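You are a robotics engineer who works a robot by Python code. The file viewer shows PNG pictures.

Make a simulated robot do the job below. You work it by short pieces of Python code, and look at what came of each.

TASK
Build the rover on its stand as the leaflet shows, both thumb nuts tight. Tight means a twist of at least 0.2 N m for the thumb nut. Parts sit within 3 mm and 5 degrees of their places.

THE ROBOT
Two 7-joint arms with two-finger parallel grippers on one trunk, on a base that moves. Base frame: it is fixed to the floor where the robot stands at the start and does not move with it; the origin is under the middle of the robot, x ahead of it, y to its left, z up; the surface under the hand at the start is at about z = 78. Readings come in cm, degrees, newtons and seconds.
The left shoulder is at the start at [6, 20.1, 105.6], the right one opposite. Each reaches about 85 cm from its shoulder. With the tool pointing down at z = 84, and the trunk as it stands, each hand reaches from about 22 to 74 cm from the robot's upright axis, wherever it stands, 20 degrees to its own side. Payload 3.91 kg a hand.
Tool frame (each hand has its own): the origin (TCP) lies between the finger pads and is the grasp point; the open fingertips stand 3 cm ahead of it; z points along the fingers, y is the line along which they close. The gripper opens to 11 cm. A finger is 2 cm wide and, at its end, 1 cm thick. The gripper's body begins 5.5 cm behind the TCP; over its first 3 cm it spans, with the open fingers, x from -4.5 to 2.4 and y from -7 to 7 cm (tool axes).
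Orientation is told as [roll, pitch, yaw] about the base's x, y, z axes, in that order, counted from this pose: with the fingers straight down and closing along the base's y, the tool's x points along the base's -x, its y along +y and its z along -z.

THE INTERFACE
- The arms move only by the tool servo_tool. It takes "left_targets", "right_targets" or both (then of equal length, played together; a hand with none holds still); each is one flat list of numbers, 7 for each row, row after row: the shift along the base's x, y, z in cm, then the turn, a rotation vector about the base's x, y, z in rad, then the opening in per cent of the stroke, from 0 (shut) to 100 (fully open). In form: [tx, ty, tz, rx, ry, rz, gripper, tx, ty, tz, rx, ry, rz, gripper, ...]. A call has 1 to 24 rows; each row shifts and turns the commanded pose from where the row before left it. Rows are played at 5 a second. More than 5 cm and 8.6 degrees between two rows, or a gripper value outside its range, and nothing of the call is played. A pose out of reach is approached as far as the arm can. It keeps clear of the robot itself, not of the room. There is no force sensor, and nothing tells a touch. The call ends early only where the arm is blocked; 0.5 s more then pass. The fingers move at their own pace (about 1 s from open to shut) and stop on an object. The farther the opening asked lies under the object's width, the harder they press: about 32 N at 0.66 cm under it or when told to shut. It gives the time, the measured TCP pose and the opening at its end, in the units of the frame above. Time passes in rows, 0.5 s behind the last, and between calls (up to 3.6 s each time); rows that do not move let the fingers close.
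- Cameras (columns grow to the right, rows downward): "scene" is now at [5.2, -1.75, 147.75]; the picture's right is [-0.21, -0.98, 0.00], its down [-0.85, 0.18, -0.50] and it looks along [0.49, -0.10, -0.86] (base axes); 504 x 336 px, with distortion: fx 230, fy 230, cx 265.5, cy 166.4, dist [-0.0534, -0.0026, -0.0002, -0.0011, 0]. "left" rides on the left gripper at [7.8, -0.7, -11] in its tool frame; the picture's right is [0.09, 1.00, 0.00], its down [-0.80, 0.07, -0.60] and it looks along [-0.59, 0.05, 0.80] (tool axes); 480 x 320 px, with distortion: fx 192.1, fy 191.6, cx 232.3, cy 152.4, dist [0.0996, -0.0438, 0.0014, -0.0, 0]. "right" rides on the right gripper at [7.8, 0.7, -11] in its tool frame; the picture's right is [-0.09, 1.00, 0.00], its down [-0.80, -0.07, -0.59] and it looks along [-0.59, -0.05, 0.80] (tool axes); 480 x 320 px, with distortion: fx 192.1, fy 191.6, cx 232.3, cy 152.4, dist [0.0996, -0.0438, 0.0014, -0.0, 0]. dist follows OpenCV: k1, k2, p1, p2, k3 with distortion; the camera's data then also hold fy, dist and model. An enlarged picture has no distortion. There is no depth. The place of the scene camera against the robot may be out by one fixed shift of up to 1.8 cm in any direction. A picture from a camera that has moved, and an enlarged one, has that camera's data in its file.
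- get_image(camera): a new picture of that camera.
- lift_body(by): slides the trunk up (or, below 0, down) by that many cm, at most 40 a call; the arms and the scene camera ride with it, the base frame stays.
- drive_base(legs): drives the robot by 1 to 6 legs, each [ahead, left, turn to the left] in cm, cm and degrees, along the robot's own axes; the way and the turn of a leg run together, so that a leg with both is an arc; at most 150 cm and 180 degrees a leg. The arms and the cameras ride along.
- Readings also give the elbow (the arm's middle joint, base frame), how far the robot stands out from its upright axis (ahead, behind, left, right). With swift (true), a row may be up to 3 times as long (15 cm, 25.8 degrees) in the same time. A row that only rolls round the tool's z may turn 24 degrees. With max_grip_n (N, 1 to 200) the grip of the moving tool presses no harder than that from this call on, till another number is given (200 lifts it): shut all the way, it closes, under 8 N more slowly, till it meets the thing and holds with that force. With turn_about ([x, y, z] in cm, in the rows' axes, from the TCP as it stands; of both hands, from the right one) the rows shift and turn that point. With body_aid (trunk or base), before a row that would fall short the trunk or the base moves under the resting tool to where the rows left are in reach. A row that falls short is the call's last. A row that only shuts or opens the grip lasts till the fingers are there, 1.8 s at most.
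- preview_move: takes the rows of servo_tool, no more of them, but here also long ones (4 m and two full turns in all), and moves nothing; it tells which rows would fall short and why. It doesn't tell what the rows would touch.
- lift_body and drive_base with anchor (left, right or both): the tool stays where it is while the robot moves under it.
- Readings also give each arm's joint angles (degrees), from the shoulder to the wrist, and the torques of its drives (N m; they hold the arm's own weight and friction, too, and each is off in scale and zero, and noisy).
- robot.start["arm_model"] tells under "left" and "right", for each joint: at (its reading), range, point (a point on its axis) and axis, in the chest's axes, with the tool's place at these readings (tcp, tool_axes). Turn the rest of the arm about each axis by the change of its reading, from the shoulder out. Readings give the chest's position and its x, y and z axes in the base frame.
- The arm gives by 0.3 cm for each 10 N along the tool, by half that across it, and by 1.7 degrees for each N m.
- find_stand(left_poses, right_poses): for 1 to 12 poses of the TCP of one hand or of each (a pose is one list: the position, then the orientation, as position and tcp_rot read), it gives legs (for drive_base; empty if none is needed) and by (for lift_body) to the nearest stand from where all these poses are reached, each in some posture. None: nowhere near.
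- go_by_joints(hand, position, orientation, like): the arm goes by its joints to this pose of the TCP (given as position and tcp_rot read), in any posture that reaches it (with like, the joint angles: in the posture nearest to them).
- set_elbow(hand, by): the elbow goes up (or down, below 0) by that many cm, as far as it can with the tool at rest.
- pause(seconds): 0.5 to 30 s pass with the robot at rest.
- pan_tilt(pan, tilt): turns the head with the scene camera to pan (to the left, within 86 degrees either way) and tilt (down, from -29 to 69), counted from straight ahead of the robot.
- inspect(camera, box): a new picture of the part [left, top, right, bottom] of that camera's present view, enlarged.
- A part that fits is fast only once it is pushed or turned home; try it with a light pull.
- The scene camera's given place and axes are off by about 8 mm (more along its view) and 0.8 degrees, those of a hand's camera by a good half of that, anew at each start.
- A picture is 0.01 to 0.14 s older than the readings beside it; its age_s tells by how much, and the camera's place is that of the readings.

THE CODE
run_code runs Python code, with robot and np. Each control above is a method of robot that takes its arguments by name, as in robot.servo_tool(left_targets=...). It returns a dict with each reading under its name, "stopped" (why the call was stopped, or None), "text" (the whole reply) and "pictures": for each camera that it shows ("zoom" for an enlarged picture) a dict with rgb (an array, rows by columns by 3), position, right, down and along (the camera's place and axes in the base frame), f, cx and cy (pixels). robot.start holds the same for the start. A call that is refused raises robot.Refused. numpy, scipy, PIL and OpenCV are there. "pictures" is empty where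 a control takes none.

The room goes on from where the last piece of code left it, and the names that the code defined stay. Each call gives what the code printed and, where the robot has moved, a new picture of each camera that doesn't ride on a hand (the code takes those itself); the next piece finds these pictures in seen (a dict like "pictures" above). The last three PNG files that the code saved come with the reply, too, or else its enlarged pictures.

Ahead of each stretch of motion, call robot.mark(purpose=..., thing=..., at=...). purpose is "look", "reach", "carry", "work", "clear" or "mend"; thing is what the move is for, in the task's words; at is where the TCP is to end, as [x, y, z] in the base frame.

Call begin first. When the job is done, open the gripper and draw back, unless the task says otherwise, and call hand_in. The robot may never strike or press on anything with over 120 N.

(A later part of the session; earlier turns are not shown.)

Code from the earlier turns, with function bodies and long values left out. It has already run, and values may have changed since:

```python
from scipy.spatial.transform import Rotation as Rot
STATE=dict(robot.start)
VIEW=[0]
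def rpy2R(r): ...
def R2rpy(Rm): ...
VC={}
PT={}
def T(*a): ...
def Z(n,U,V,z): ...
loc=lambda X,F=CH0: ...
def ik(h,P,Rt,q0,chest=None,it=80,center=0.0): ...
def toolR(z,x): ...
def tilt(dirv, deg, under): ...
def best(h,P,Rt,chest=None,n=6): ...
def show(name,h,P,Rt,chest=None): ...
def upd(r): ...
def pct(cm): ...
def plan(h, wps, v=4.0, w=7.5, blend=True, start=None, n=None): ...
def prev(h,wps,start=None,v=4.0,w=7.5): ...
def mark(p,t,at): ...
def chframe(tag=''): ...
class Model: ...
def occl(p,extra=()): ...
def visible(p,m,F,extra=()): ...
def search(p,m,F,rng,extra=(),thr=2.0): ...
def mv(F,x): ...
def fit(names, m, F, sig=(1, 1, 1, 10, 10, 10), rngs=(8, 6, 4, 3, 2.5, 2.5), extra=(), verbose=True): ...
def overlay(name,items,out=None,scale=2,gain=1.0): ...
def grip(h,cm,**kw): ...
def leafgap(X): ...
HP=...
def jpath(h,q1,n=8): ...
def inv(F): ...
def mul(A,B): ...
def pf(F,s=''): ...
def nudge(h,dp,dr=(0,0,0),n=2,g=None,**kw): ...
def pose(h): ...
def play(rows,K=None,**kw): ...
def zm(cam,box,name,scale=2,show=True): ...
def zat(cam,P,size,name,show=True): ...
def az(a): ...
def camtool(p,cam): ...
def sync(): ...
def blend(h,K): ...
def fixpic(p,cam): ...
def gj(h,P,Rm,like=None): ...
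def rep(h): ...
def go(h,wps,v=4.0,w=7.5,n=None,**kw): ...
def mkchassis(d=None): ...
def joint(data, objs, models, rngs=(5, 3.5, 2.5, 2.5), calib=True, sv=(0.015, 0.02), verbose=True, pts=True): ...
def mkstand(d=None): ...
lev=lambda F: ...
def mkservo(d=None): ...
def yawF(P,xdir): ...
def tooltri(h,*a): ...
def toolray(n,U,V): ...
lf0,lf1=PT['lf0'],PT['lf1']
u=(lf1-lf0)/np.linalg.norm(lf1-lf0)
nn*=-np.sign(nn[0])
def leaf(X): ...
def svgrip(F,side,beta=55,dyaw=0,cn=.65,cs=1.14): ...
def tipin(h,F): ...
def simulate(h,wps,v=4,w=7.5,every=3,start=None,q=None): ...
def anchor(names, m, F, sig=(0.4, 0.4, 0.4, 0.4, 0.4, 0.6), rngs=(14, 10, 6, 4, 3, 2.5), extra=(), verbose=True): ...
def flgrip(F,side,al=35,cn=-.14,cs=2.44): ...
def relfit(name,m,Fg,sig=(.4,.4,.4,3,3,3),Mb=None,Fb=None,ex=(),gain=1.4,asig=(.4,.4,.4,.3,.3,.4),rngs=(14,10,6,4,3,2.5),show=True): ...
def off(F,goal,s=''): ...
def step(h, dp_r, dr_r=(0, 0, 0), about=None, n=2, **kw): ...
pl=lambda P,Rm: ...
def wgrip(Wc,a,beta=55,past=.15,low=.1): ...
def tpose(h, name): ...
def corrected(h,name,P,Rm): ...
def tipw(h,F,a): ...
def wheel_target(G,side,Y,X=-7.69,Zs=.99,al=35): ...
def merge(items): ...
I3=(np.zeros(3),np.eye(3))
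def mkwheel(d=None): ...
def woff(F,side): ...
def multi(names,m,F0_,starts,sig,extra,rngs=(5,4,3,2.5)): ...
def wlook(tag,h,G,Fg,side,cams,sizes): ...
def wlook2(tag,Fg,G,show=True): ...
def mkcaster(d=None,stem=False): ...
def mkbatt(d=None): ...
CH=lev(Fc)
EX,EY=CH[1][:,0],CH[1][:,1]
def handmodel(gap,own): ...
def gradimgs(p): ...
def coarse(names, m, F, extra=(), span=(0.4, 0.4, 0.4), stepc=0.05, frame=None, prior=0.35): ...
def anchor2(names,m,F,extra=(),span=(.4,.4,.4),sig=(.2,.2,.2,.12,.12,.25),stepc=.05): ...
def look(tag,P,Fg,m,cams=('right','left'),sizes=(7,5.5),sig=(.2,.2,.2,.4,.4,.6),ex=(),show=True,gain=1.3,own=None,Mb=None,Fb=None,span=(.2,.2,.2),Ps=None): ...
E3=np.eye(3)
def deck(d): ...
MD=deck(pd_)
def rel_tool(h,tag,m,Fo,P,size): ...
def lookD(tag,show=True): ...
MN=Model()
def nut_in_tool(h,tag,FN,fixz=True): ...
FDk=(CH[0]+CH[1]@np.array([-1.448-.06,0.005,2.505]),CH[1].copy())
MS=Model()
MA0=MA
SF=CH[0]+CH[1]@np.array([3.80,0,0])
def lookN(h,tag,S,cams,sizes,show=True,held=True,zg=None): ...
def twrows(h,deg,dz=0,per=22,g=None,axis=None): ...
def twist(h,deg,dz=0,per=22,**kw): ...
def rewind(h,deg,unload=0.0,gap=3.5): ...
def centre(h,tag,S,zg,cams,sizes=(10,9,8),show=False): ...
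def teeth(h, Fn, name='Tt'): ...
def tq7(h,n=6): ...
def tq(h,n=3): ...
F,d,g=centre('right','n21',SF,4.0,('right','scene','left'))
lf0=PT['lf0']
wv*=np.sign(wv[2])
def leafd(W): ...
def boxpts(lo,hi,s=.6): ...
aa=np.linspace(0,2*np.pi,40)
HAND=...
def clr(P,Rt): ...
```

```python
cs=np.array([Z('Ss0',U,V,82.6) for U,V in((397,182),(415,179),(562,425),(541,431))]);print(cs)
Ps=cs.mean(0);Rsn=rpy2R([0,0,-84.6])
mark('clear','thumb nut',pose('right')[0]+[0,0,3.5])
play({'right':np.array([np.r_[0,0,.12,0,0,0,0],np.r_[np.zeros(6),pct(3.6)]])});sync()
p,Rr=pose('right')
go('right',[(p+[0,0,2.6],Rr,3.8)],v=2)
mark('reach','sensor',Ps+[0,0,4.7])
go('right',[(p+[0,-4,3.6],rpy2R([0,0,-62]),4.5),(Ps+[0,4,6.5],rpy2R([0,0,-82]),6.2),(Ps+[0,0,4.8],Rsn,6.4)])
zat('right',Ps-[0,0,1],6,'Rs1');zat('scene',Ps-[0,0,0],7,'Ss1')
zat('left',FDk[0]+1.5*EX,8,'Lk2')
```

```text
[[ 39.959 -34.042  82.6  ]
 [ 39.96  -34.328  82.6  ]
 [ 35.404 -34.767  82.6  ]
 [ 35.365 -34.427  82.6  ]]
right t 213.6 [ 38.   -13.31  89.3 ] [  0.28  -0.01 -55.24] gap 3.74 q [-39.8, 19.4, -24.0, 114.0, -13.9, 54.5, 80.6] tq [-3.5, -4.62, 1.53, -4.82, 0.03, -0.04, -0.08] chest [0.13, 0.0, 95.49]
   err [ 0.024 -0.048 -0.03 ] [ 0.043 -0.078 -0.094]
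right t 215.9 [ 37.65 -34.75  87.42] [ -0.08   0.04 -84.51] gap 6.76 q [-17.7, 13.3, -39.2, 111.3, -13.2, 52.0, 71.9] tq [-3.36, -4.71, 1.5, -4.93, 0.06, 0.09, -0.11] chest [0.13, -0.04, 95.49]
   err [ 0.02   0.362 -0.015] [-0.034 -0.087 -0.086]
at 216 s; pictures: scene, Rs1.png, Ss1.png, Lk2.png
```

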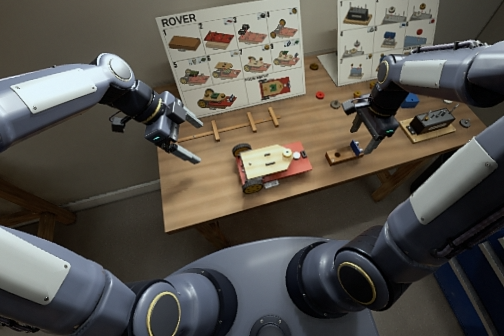

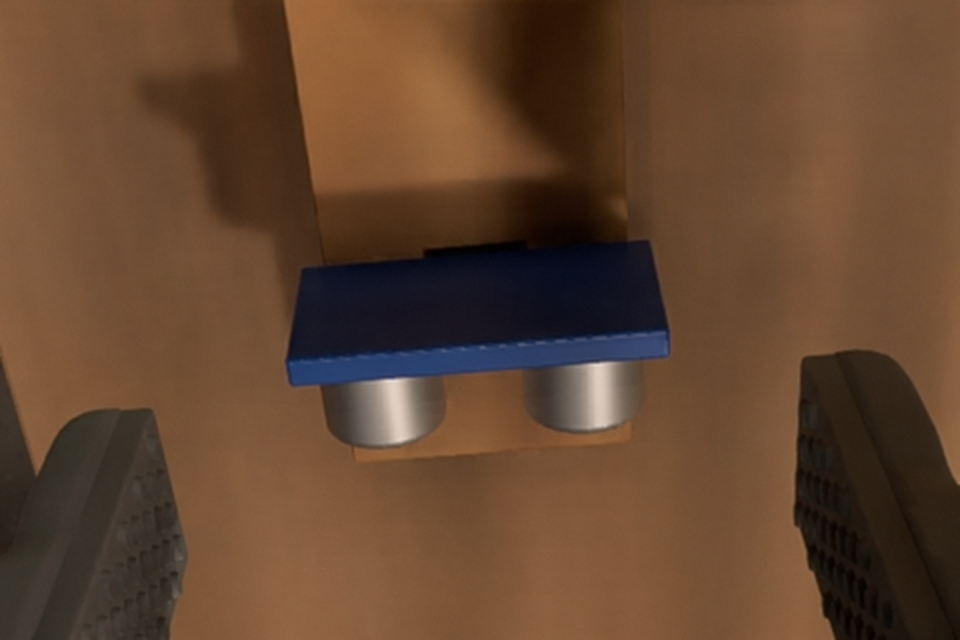

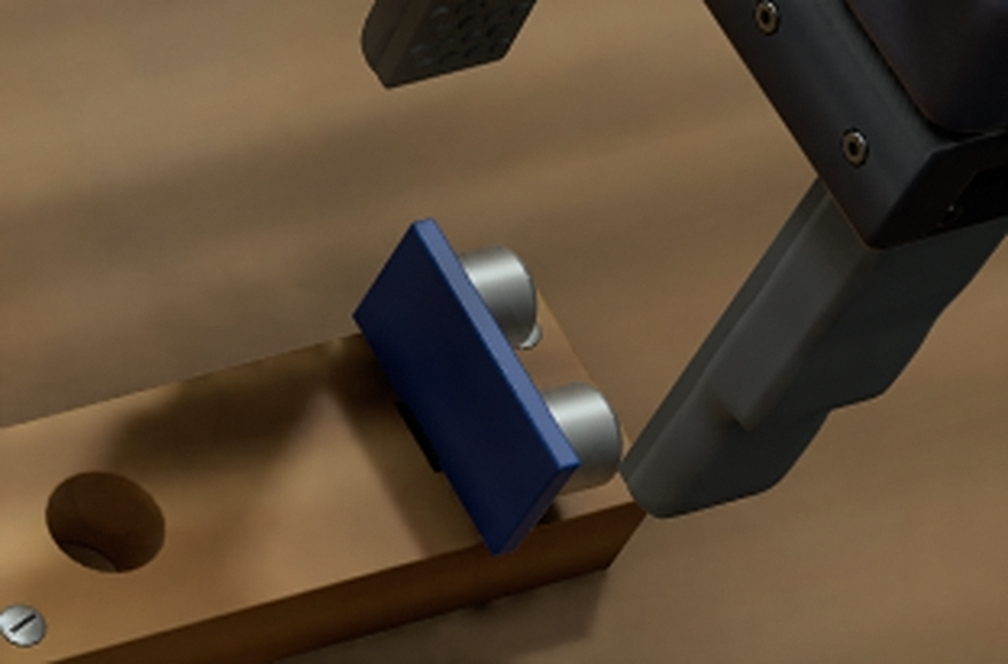

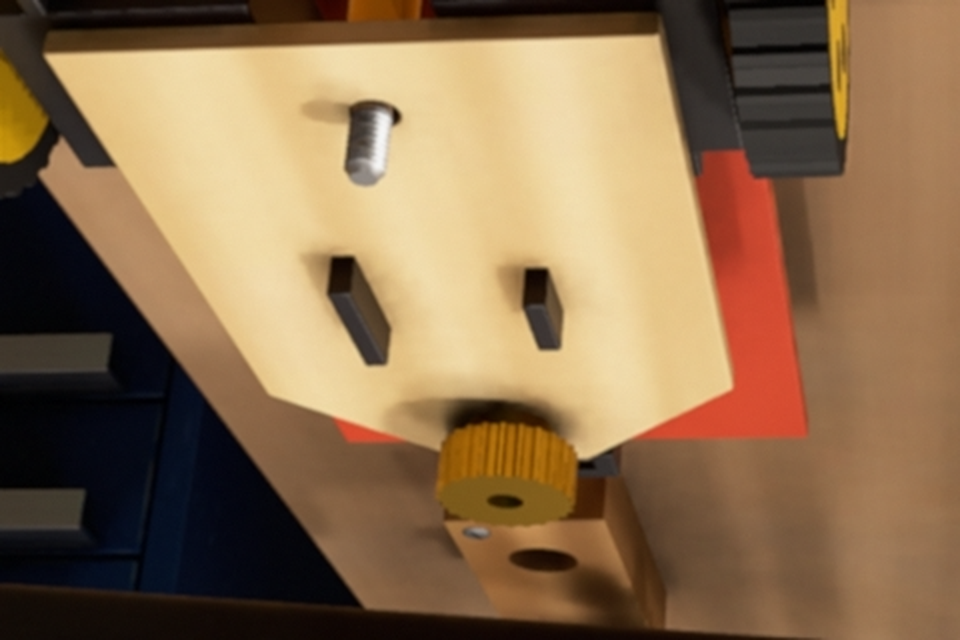

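```python
zat('scene',CH[0]+[0,0,1],13,'Sk3',show=False);zat('scene',FDk[0],8.5,'Sk4',show=False);zat('left',FDk[0]-2*EX,9,'Lk3',show=False)
FNf=(SF+[0,0,4.0],np.eye(3))
VC.pop(('scene',VIEW[0]),None)
Cn=fit(['Sk3'],MA0,coarse(['Sk3'],MA0,CH,[(MD,FDk),(MN,FNf)],(.25,.25,0),.05),sig=(.2,.2,.02,.02,.02,.5),rngs=(4,3,2.5),extra=[(MD,FDk),(MN,FNf)]);pf(CH);pf(Cn)
CH=Cn;EX,EY=CH[1][:,0],CH[1][:,1]
FDk=(CH[0]+CH[1]@np.array([-1.543,.008,2.505]),CH[1].copy());FNf=(CH[0]+CH[1]@np.array([3.8,0,4.0]),np.eye(3))
anchor2(['Lk3'],MA0,CH,extra=[(MD,FDk),(MN,FNf)])
FDk=fit(['Sk4','Sk3'],MD,FDk,sig=(.2,.2,.005,.02,.02,.8),rngs=(4,3,2.5),extra=[(MA0,CH),(MN,FNf)]);print('deck',loc(FDk[0],CH),np.degrees(Rot.from_matrix(CH[1].T@FDk[1]).as_rotvec()))
anchor2(['Lk3'],MD,FDk,extra=[(MA0,CH),(MN,FNf)])
G=fit(['Sk4','Lk3'],MS,(CH[0]+CH[1]@np.array([-6.69,0,3.52]),CH[1].copy()),sig=(.2,.2,.02,.01,.01,.01),rngs=(4,3,2.5));print('stud',loc(G[0],CH))
FNf=fit(['Sk4','Lk3'],MN,FNf,sig=(.2,.2,.2,.01,.01,.01),rngs=(4,3,2.5));print('nut',loc(FNf[0],CH))
for n in('Sk3','Lk3'): overlay(n,[(MS,G),(MD,FDk),(MA0,CH),(MN,FNf)],gain=1.0)
```

```text
fit ['Sk3'] n 1463 med px 0.28 moved [ 0.02   0.034 -0.012  0.006  0.01  -0.23 ] sd [0.004 0.008 0.015 0.02  0.019 0.031]
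 [37.701 -9.655 80.729] [  0.     0.   -84.61]
 [37.688 -9.677 80.717] [  0.01   0.01 -84.84]
fit ['Sk4', 'Sk3'] n 1334 med px 0.31 moved [ 0.005  0.023  0.004  0.019 -0.003 -0.441] sd [0.003 0.004 0.005 0.019 0.02  0.043]
deck [-1.538  0.031  2.509] [ 0.019 -0.003 -0.441]
fit ['Sk4', 'Lk3'] n 68 med px 0.22 moved [ 0.006 -0.004  0.001 -0.     0.     0.   ] sd [0.011 0.011 0.012 0.01  0.01  0.01 ]
stud [-6.684 -0.004  3.521]
fit ['Sk4', 'Lk3'] n 446 med px 0.49 moved [-0.018 -0.049 -0.012  0.     0.     0.   ] sd [0.006 0.006 0.007 0.01  0.01  0.01 ]
nut [ 3.848 -0.022  3.988]
at 216 s; pictures: Sk3.png, Lk3.png
```

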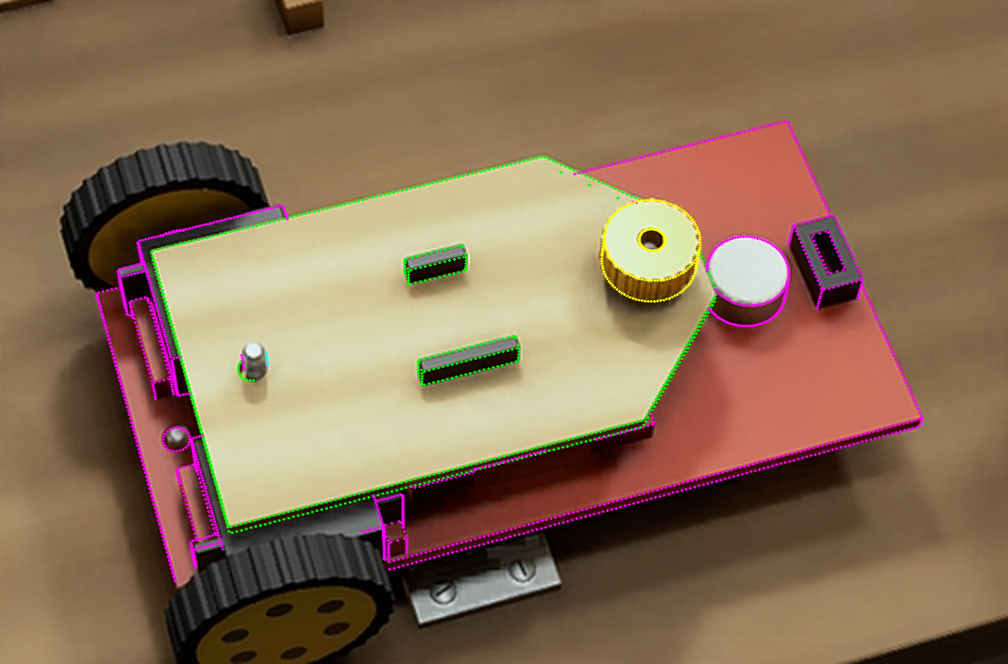

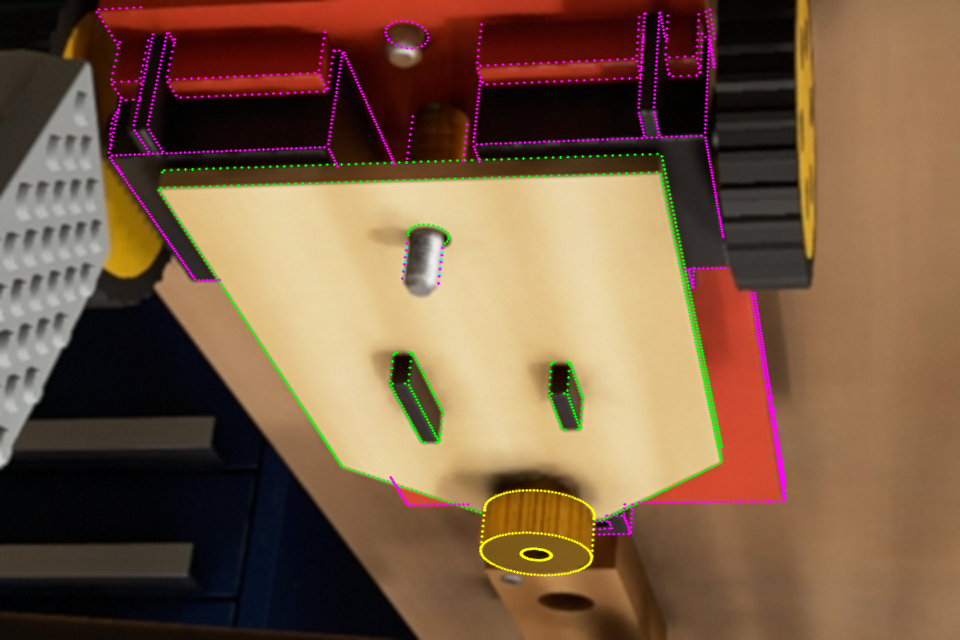

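```python
def turned(m,Rm):
    M=Model();M.P=[Rm@p for p in m.P];M.T=[Rm@t for t in m.T];M.boxes=list(m.boxes);M.cyls=list(m.cyls);M.sil=list(m.sil);return M
Rdk=CH[1].T@FDk[1];tdk=loc(FDk[0],CH)
MA=merge([(MA0,I3),(turned(MD,Rdk),(tdk,E3)),(MN,(np.array([3.83,-.015,3.995]),E3))])
SR=CH[0]+CH[1]@np.array([-6.684,-.004,0]);SF=CH[0]+CH[1]@np.array([3.82,-.01,0])
RnA=rpy2R([0,0,-55]);PA=np.array([61.88,19.75,79.41])
wps=[([50,16.5,92],tilt(az(-78),14,True),7),([59.5,20,89],rpy2R([0,0,-57]),4.6),(PA+[0,0,6.5],RnA,4.4),(PA+[0,0,4.9],RnA,4.4)]
rows=plan('left',wps,3.6);p,Rm=pose('left');cl=[]
for row in rows: p=p+row[:3];Rm=Rot.from_rotvec(row[3:6]).as_matrix()@Rm;cl.append(clr(p,Rm))
print(cl);r=prev('left',wps,v=3.6)
if min(cl)>1.5 and 'every row' in r['text']:
    mark('reach','thumb nut',PA+[0,0,4.9]);go('left',wps,v=3.6)
    zat('left',PA,4,'Ln1');zat('scene',PA+[2,0,2],9,'Sn1');zat('left',np.array([66,19,79]),10,'Lb1')
```

```text
[18.2, 17.0, 15.6, 13.6, 10.9, 8.3, 6.2, 5.2, 3.7, 2.7, 2.4]
every row is in reach
left t 218.9 [62.19 19.96 84.3 ] [ -0.1   -0.16 -55.18] gap 4.47 q [-10.5, 53.8, -15.0, 58.5, -8.3, 69.2, -50.8] tq [-6.76, -18.16, 0.62, -6.28, 0.02, -0.02, 0.08] chest [0.24, -0.01, 95.53]
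   err [-0.313 -0.208  0.009] [0.191 0.006 0.185]
at 219 s; pictures: scene, Ln1.png, Sn1.png, Lb1.png
```

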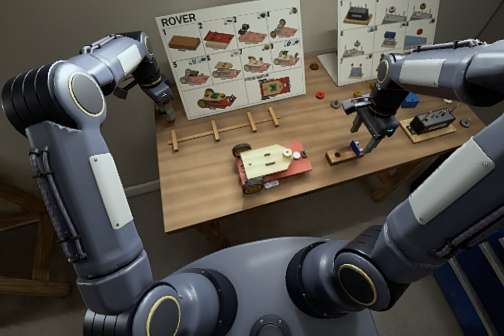

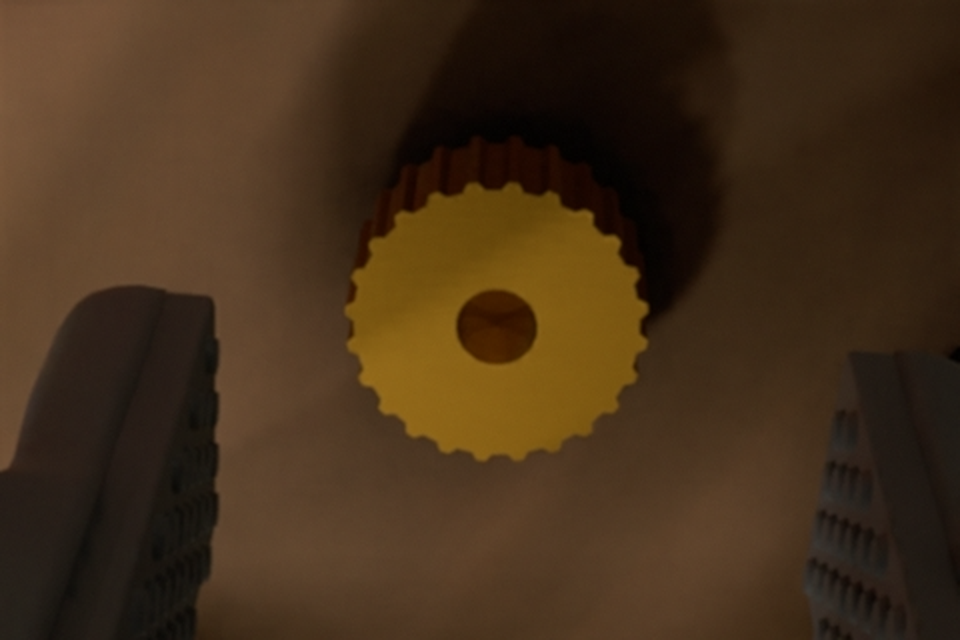

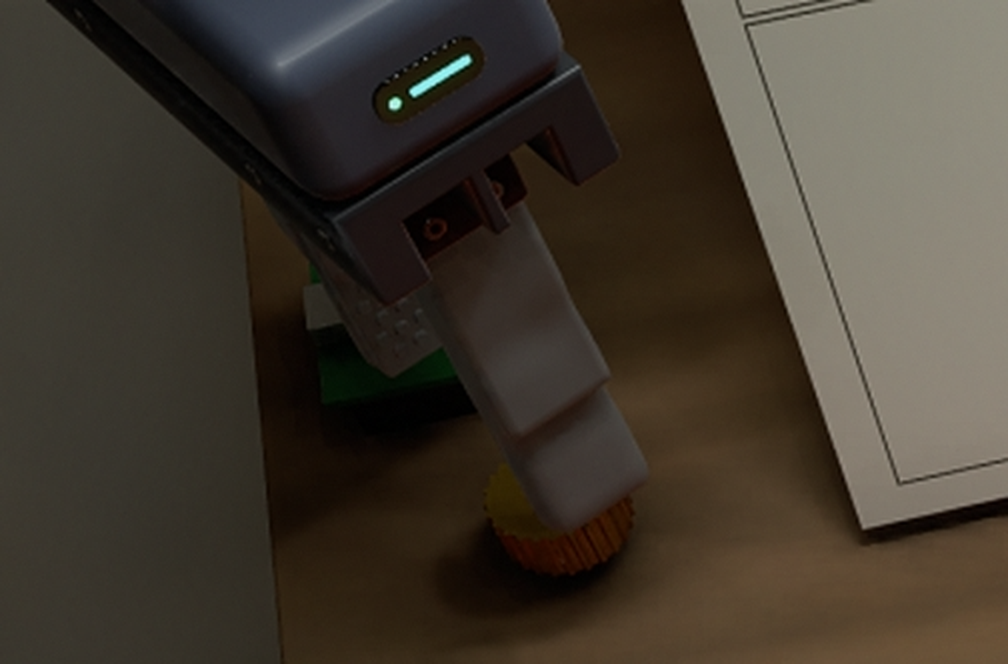

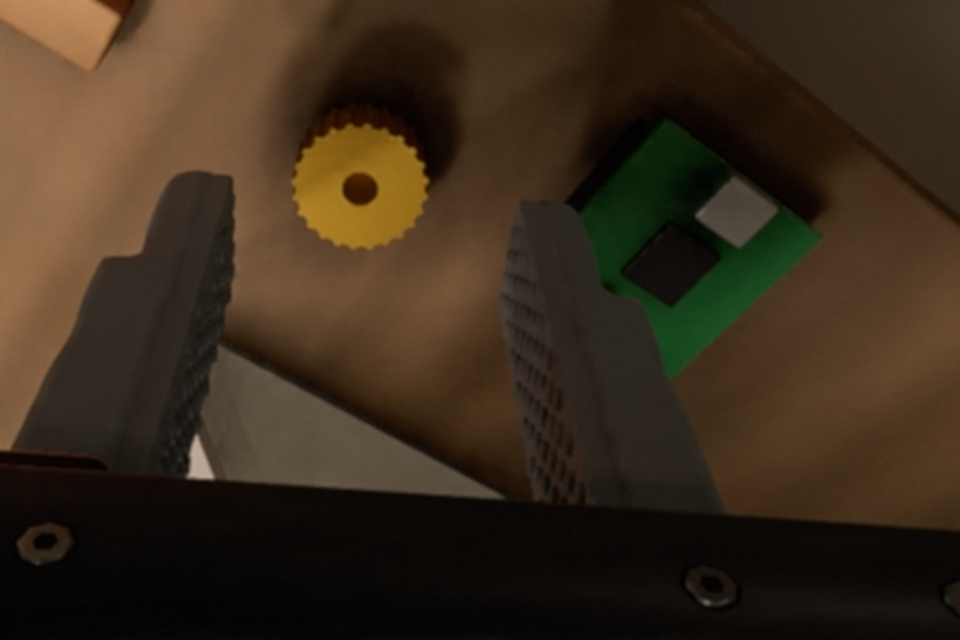

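```python
c=Z('Ln1',497,326,79.41);FA=(c,np.eye(3))
FA2=fit(['Ln1'],MN,FA,sig=(.2,.2,.3,.01,.01,.01),rngs=(5,4,3));pf(FA2)
FA=fit(['Ln1'],MN,FA,sig=(.2,.2,.01,.01,.01,.01),rngs=(5,4,3));pf(FA)
print('scene says',fit(['Sn1'],MN,FA,sig=(.2,.2,.01,.01,.01,.01),rngs=(5,4,3))[0])
bc=T(('Lb1',666,118),('Sn1',321,405));print(bc)
for U,V in((666,118),(822,237),(670,378),(580,213)): print(Z('Lb1',U,V,bc[0][2]))
mark('reach','thumb nut',FA[0]+[0,0,1.75])
go('left',[(FA[0]+[0,0,3.3],RnA,3.7),(FA[0]+[0,0,1.9],RnA,3.5)],v=1.2)
FA3=nut_in_tool('left','a2',FA)
```

```text
fit ['Ln1'] n 220 med px 0.89 moved [ 0.039 -0.064 -0.136 -0.     0.    -0.   ] sd [0.01  0.014 0.036 0.01  0.01  0.01 ]
 [62.075 19.712 79.274] [-0.  0. -0.]
fit ['Ln1'] n 220 med px 1.19 moved [ 0.003 -0.013 -0.003 -0.     0.     0.   ] sd [0.004 0.005 0.01  0.01  0.01  0.01 ]
 [62.038 19.763 79.407] [-0.  0.  0.]
fit ['Sn1'] n 104 med px 0.38 moved [-0.071  0.016 -0.    -0.     0.     0.   ] sd [0.015 0.01  0.01  0.01  0.01  0.01 ]
scene says [61.967 19.779 79.406]
(array([65.485, 24.267, 78.937]), [0.026, 0.026])
[65.507 24.249 78.937]
[69.719 24.638 78.937]
[70.129 20.479 78.937]
[65.721 21.939 78.937]
left t 220.3 [61.87 19.63 81.26] [  0.25   0.37 -54.98] gap 3.55 q [-10.1, 55.9, -15.2, 60.7, -8.7, 65.1, -49.9] tq [-7.5, -18.56, 0.55, -6.33, -0.01, 0.06, 0.13] chest [0.24, -0.01, 95.53]
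   err [0.166 0.134 0.044] [-0.45  -0.007 -0.019]
fit ['La2'] n 220 med px 0.91 moved [ 0.027 -0.007 -0.002  0.    -0.     0.   ] sd [0.004 0.005 0.01  0.01  0.01  0.01 ]
nut in tool [0.012 0.068 1.858] world [61.92  19.693 79.405]
at 220 s; pictures: scene, La2.png
```

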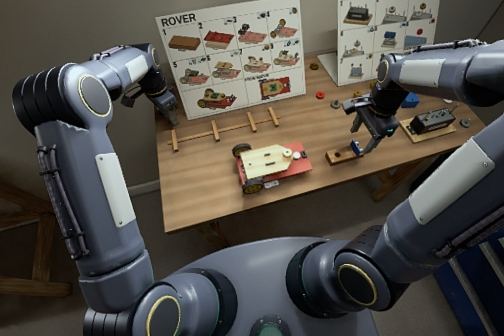

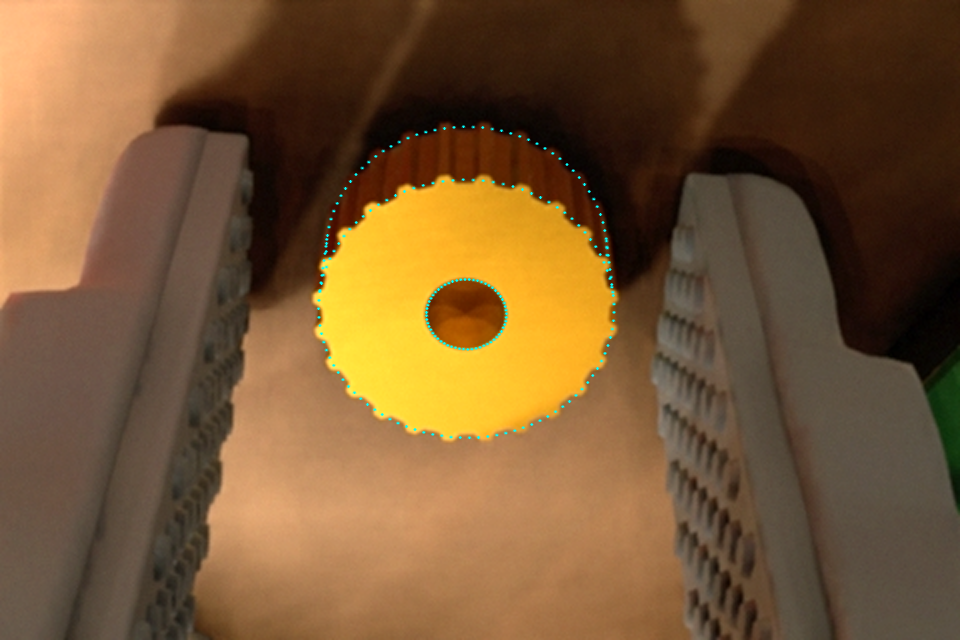

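```python
play({'left':np.array([np.r_[.03,.02,-.1,0,0,0,pct(3.0)],np.r_[np.zeros(6),0]])});rep('left')
FA4=nut_in_tool('left','a3',FA3)
Tl=pose('left');g_n=Tl[1].T@(FA4[0]-Tl[0])
Rs=rpy2R([0,0,35])
wps=[(Tl[0]+[-.3,0,3],RnA),([57,18.5,88],rpy2R([0,0,-48])),([50,12,89.5],rpy2R([0,0,-22])),(SR+[2.5,3,8.8],rpy2R([0,0,25])),(SR+[0,0,8.3],Rs),(SR+[0,0,7.35],Rs)]
def clrpath(h,wps,v):
    rows=plan(h,wps,v);p,Rm=pose(h);cl=[]
    for row in rows: p=p+row[:3];Rm=Rot.from_rotvec(row[3:6]).as_matrix()@Rm;cl.append(clr(p,Rm))
    print(cl);return min(cl)
clrpath('left',wps,3.0);prev('left',wps,v=3.0);simulate('left',wps,v=3.0)
```

```text
left t 221.0 [61.86 19.78 81.33] [  0.07   0.43 -54.99] gap 2.37 q [-10.1, 56.1, -15.1, 60.2, -8.7, 65.5, -49.9] tq [-7.01, -16.9, 0.45, -5.77, 0.01, -0.24, 0.07] chest [0.22, -0.02, 95.54]
fit ['La3'] n 216 med px 0.92 moved [-0.004 -0.018  0.003  0.    -0.    -0.   ] sd [0.004 0.005 0.009 0.01  0.01  0.01 ]
nut in tool [0.028 0.013 1.925] world [61.853 19.82  79.408]
[2.0, 2.8, 4.2, 5.9, 7.0, 8.5, 10.4, 12.4, 14.2, 16.2, 18.4, 19.9, 20.8, 21.7, 22.7, 23.3, 22.9]
every row is in reach
0 [61.8 19.8 82.5] [-10.  55. -15.  60.  -9.  67. -50.] e 0.01 elbow [ 33.  22. 115.] minz 79.5 leaf -3.9
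3 [56.9 18.5 88. ] [-17.  44. -17.  72.  -9.  67. -40.] e 0.0 elbow [ 28.  22. 121.] minz 85.0 leaf 3.1
6 [51.2 13.1 89.2] [-29.  38. -23.  85.  -7.  63. -13.] e 0.0 elbow [ 24.  20. 124.] minz 86.2 leaf 9.8
9 [46.3  7.7 89.5] [-42.  36. -27.  94.  -4.  60.  15.] e 0.0 elbow [ 21.  17. 126.] minz 86.5 leaf 16.2
12 [41.6  2.3 89.5] [-54.  37. -31.  99.   0.  58.  43.] e 0.0 elbow [ 18.  14. 127.] minz 86.5 leaf 20.8
15 [37.1 -3.  88.9] [-65.  40. -34. 102.   6.  56.  67.] e 0.0 elbow [ 15.  11. 127.] minz 85.9 leaf 23.3
16 [37.1 -3.  88.1] [-65.  40. -34. 102.   6.  55.  67.] e 0.01 elbow [ 15.  10. 127.] minz 85.1 leaf 22.9
at 221 s; pictures: scene, La3.png
```

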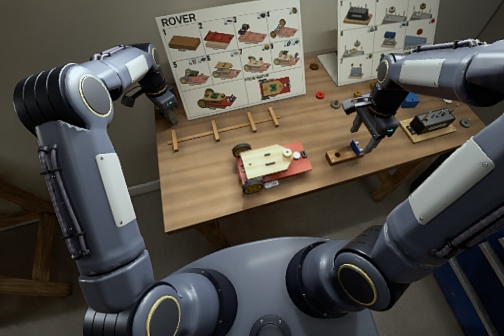

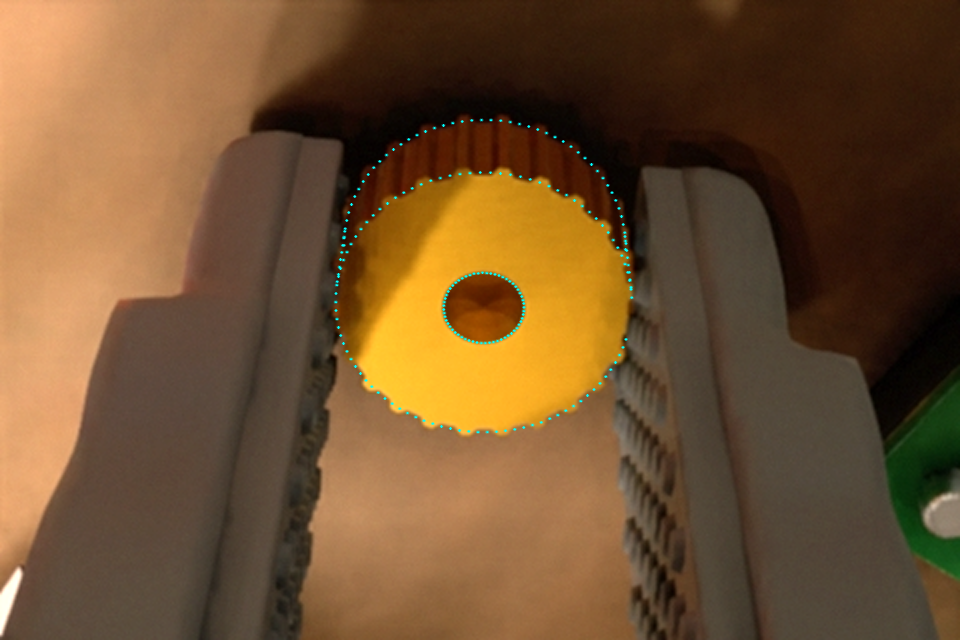

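```python
wps[-1]=(SR+[0,0,7.5],Rs)
mark('carry','thumb nut',SR+[0,0,6.4])
go('left',wps,v=3.0)
F,d=lookN('left','a4',SR,('left','scene'),(10,9))
```

```text
!! deviation left [ 0.207 -0.46  -0.138]
left t 225.0 [37.2  -3.57 88.12] [ 0.14 -0.41 34.67] gap 2.37 q [-65.7, 41.1, -34.5, 101.6, 6.5, 55.3, 66.3] tq [-3.33, -11.44, -1.05, -5.45, -0.05, -0.07, -0.02] chest [0.18, -0.08, 95.56]
   err [-0.114  0.547  0.101] [-0.349  0.251  0.333]
   left view corr [-0.018 -0.068  0.188  0.068  0.028  0.077]
   scene view corr [-0.025 -0.006  0.005 -0.009  0.017  0.042]
fit ['La4', 'Sa4'] n 352 med px 0.47 moved [-0.017 -0.008  0.022 -0.     0.     0.   ] sd [0.011 0.006 0.021 0.01  0.01  0.01 ]
nut top vs stud [0.605 0.016 5.406]  bottom above deck 1.401
at 225 s; pictures: scene, Lv.png, Sv.png
```

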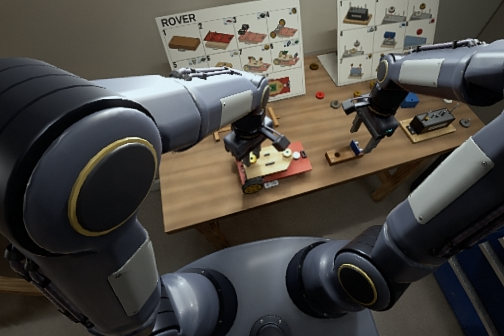

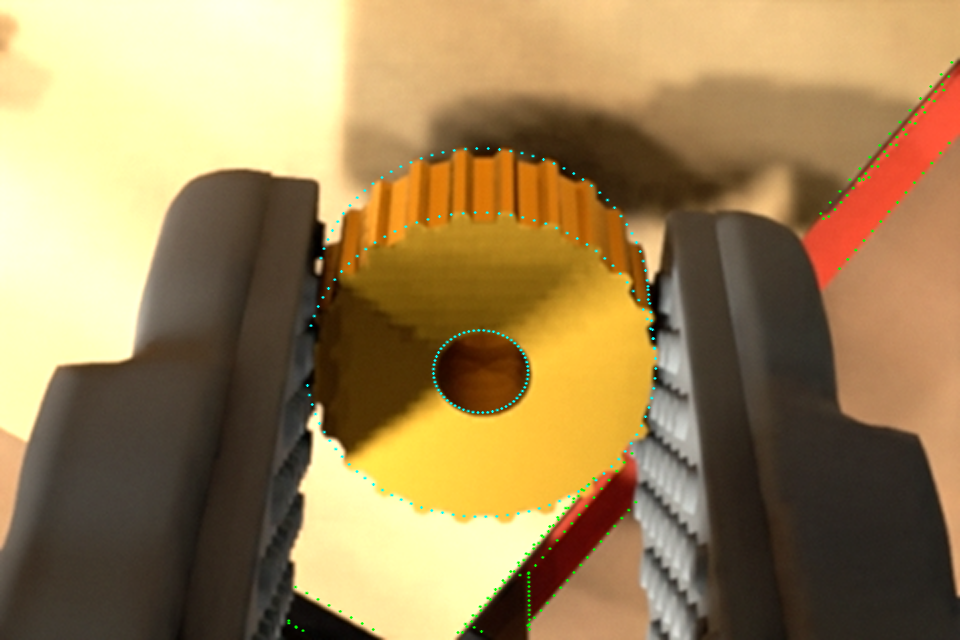

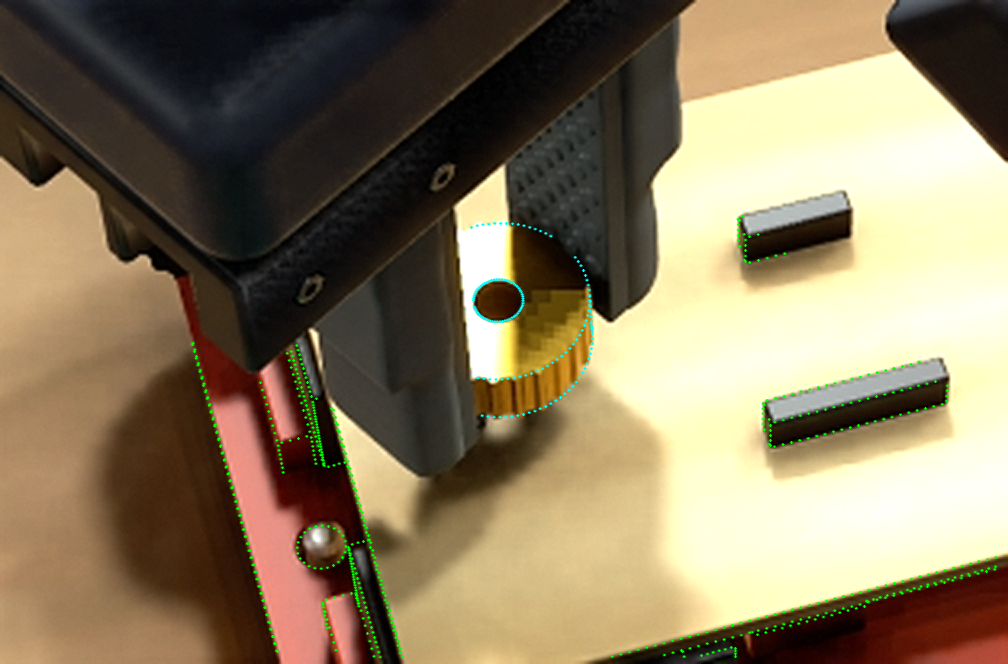

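```python
step('left',[-0.57,-0.01,-0.15],(0,0,0),n=3)
F,d=lookN('left','a5',SR,('left','scene'),(10,9))
```

```text
left t 226.0 [37.09 -2.92 87.89] [ 0.4  -0.23 35.21] gap 2.37 q [-65.4, 40.5, -34.8, 102.5, 6.3, 54.9, 66.2] tq [-3.34, -11.18, -1.05, -5.3, 0.03, -0.12, 0.06] chest [0.19, -0.08, 95.56]
   asked [-0.57 -0.01 -0.15] moved [-0.656 -0.045 -0.23 ] [-0.277  0.138  0.546]
   left view corr [-0.049  0.083  0.103  0.051 -0.131  0.083]
   scene view corr [-0.002 -0.001 -0.005 -0.008  0.003  0.028]
fit ['La5', 'Sa5'] n 336 med px 0.52 moved [-0.029 -0.012  0.034  0.     0.     0.   ] sd [0.011 0.006 0.022 0.01  0.01  0.01 ]
nut top vs stud [-0.035  0.052  5.348]  bottom above deck 1.343
at 226 s; pictures: scene, Lv.png, Sv.png
```

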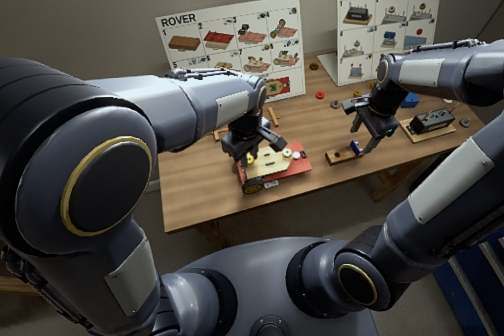

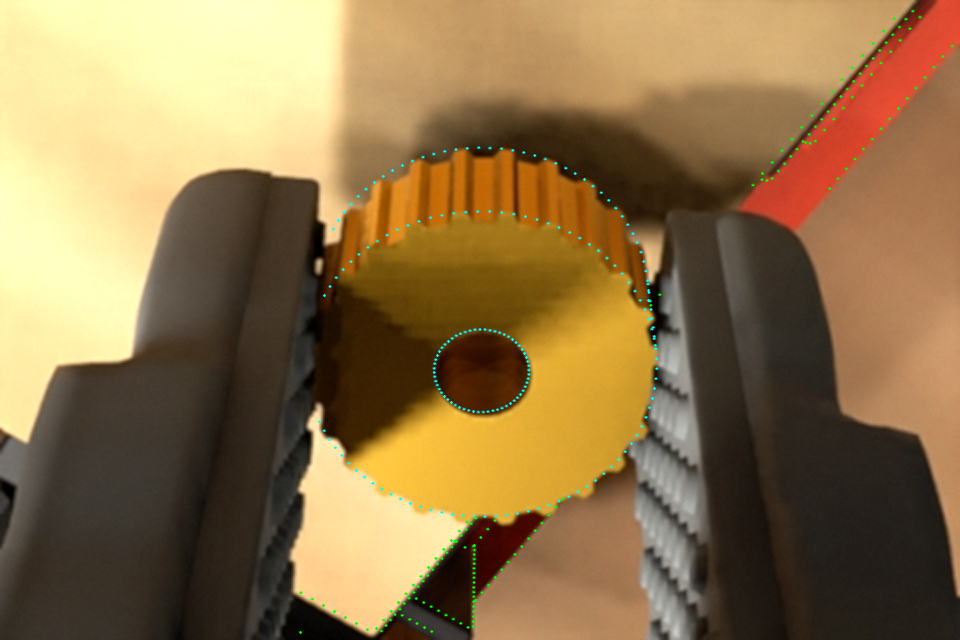

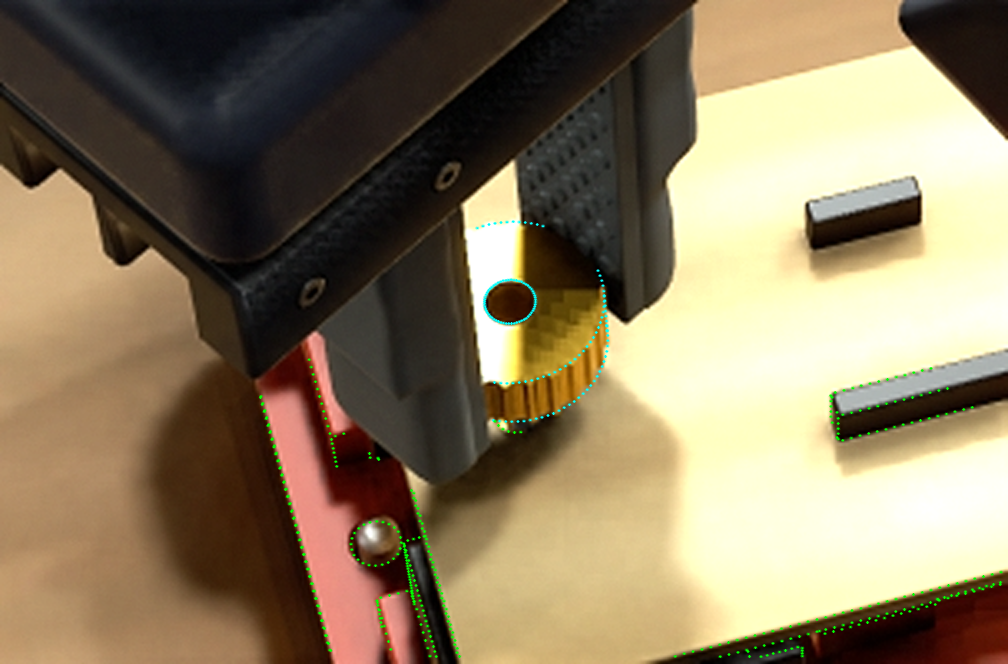

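```python
Tl=tpose('left','La5');print('by hand',CH[1].T@(Tl[0]+Tl[1]@g_n-SR),Tl[1].T@(F[0]-Tl[0]))
step('left',[0.02,-0.02,-0.6],n=4)
F,d=lookN('left','a6',SR,('left','scene'),(10,9),show=False)
Tl=tpose('left','La6');print('by hand',CH[1].T@(Tl[0]+Tl[1]@g_n-SR),Tl[1].T@(F[0]-Tl[0]))
```

```text
by hand [-0.114  0.131  5.204] [ 0.136 -0.015  1.78 ]
left t 227.1 [37.08 -2.95 87.39] [ 0.15 -0.36 35.23] gap 2.37 q [-65.2, 40.9, -34.6, 103.2, 6.5, 53.6, 66.1] tq [-3.57, -10.18, -0.87, -4.62, -0.1, 0.2, 0.09] chest [0.2, -0.09, 95.56]
   asked [ 0.02 -0.02 -0.6 ] moved [ 0.032 -0.017 -0.495] [ 0.24  -0.156  0.023]
   left view corr [ 0.04   0.006  0.151 -0.018 -0.176  0.209]
   scene view corr [-0.005 -0.007 -0.012 -0.007  0.012  0.042]
fit ['La6', 'Sa6'] n 366 med px 0.56 moved [-0.031 -0.007  0.048  0.     0.     0.   ] sd [0.012 0.007 0.022 0.01  0.01  0.01 ]
nut top vs stud [-0.059 -0.019  4.791]  bottom above deck 0.786
by hand [-0.132  0.063  4.634] [ 0.134 -0.01   1.766]
at 227 s; pictures: scene, 1108_zoom.png, 1110_zoom.png
```

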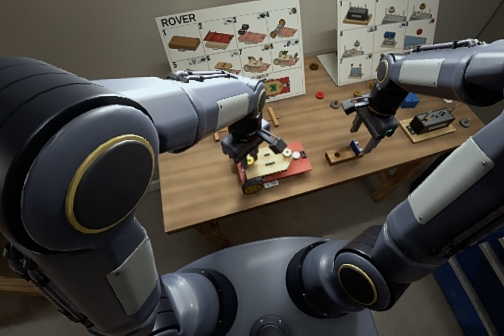

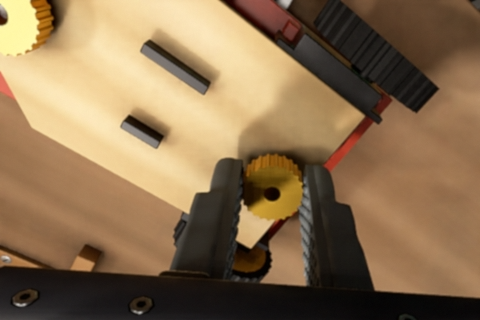

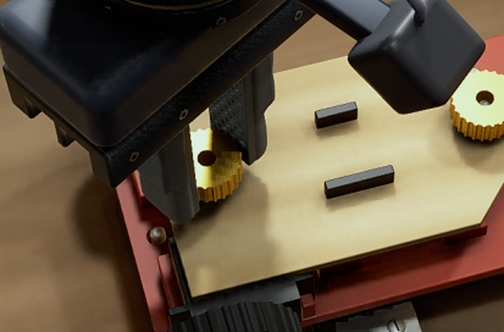

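```python
step('left',[0.04,0,-0.5],n=3)
F,d=lookN('left','a7',SR,('left','scene'),(10,9),show=False)
Tl=tpose('left','La7');print('by hand',CH[1].T@(Tl[0]+Tl[1]@g_n-SR),Tl[1].T@(F[0]-Tl[0]))
print(STATE["left joints allow a turn about the tool's z of"])
r=robot.preview_move(left_targets=[float(x) for x in twrows('left',240).ravel()]);print(r['text'])
```

```text
left t 227.9 [37.11 -2.88 87.16] [ 0.29 -0.25 35.3 ] gap 2.37 q [-64.9, 41.3, -34.4, 103.2, 6.7, 53.2, 65.9] tq [-1.96, -8.31, -1.09, -3.86, -0.16, 0.2, 0.13] chest [0.17, -0.1, 95.57]
   asked [ 0.04 -0.   -0.5 ] moved [-0.064  0.037 -0.233] [-0.168  0.071  0.065]
   left view corr [-0.05  -0.099  0.224  0.114 -0.243  0.362]
   scene view corr [-0.138 -0.04   0.017 -0.007  0.127  0.245]
fit ['La7', 'Sa7'] n 339 med px 0.56 moved [-0.021 -0.001  0.026 -0.     0.     0.   ] sd [0.012 0.006 0.022 0.01  0.01  0.01 ]
nut top vs stud [-0.005  0.023  4.396]  bottom above deck 0.391
by hand [-0.074  0.093  4.261] [ 0.123 -0.011  1.789]
[290.0, -150.0]
every row is in reach
at 228 s; pictures: scene, 1115_zoom.png, 1117_zoom.png
```

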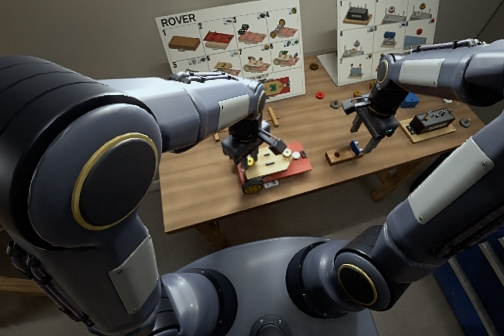

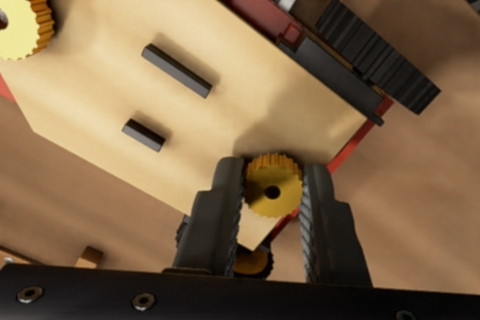

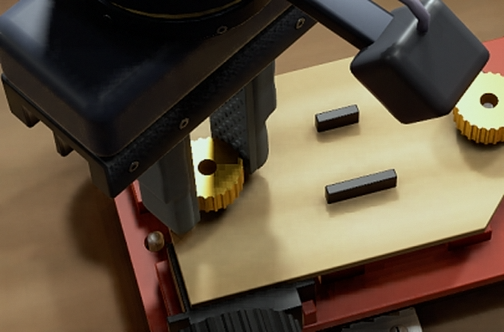

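```python
def twist2(h,deg,dz=0,per=22,ecc=(0,0),**kw):
    p0,R0_=pose(h);q0=STATE[h+'_joint angles'][6];rows=twrows(h,deg,dz,per)
    e=R0_@np.array([ecc[0],ecc[1],0.])
    for row in rows:
        e2=Rot.from_rotvec(row[3:6]).apply(e);row[:2]+=(e-e2)[:2];e=e2
    r=play({h:rows},**kw);rep(h)
    print('   yaw turned',round((R2rpy(R0_)[2]-R2rpy(pose(h)[1])[2])%360,1),'asked',deg,'dpos',(pose(h)[0]-p0).round(2));return r
mark('work','thumb nut',pose('left')[0]-[0,0,.4])
twist2('left',240,-0.02,per=20,ecc=(.09,0))
F,d,g=centre('left','a8',SR,4.33,('left','scene'),(10,9),show=True)
```

```text
left t 230.9 [36.82 -2.86 87.06] [  0.21  -0.46 155.29] gap 2.37 q [-21.4, 38.7, 24.4, 103.6, -34.1, 60.3, -139.5] tq [-3.03, -11.64, 1.74, -3.72, -0.35, 0.33, 0.0] chest [0.2, -0.19, 95.54]
   yaw turned 240.0 asked 240 dpos [-0.29  0.03 -0.1 ]
   left view corr [ 0.119 -0.269  0.065  0.069 -0.252  0.081]
   scene view corr [-0.112 -0.025  0.027 -0.002  0.111  0.214]
fit ['La8', 'Sa8'] n 293 med px 0.56 moved [ 0.006 -0.005  0.005 -0.    -0.     0.   ] sd [0.006 0.006 0.011 0.01  0.01  0.01 ]
nut top vs stud [-0.005 -0.004  4.365]  bottom above deck 0.36
nut in tool [ 0.117 -0.007  1.75 ] tool off in rover axes [-0.053 -0.097  6.116]
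at 231 s; pictures: scene, Lv.png, Sv.png
```

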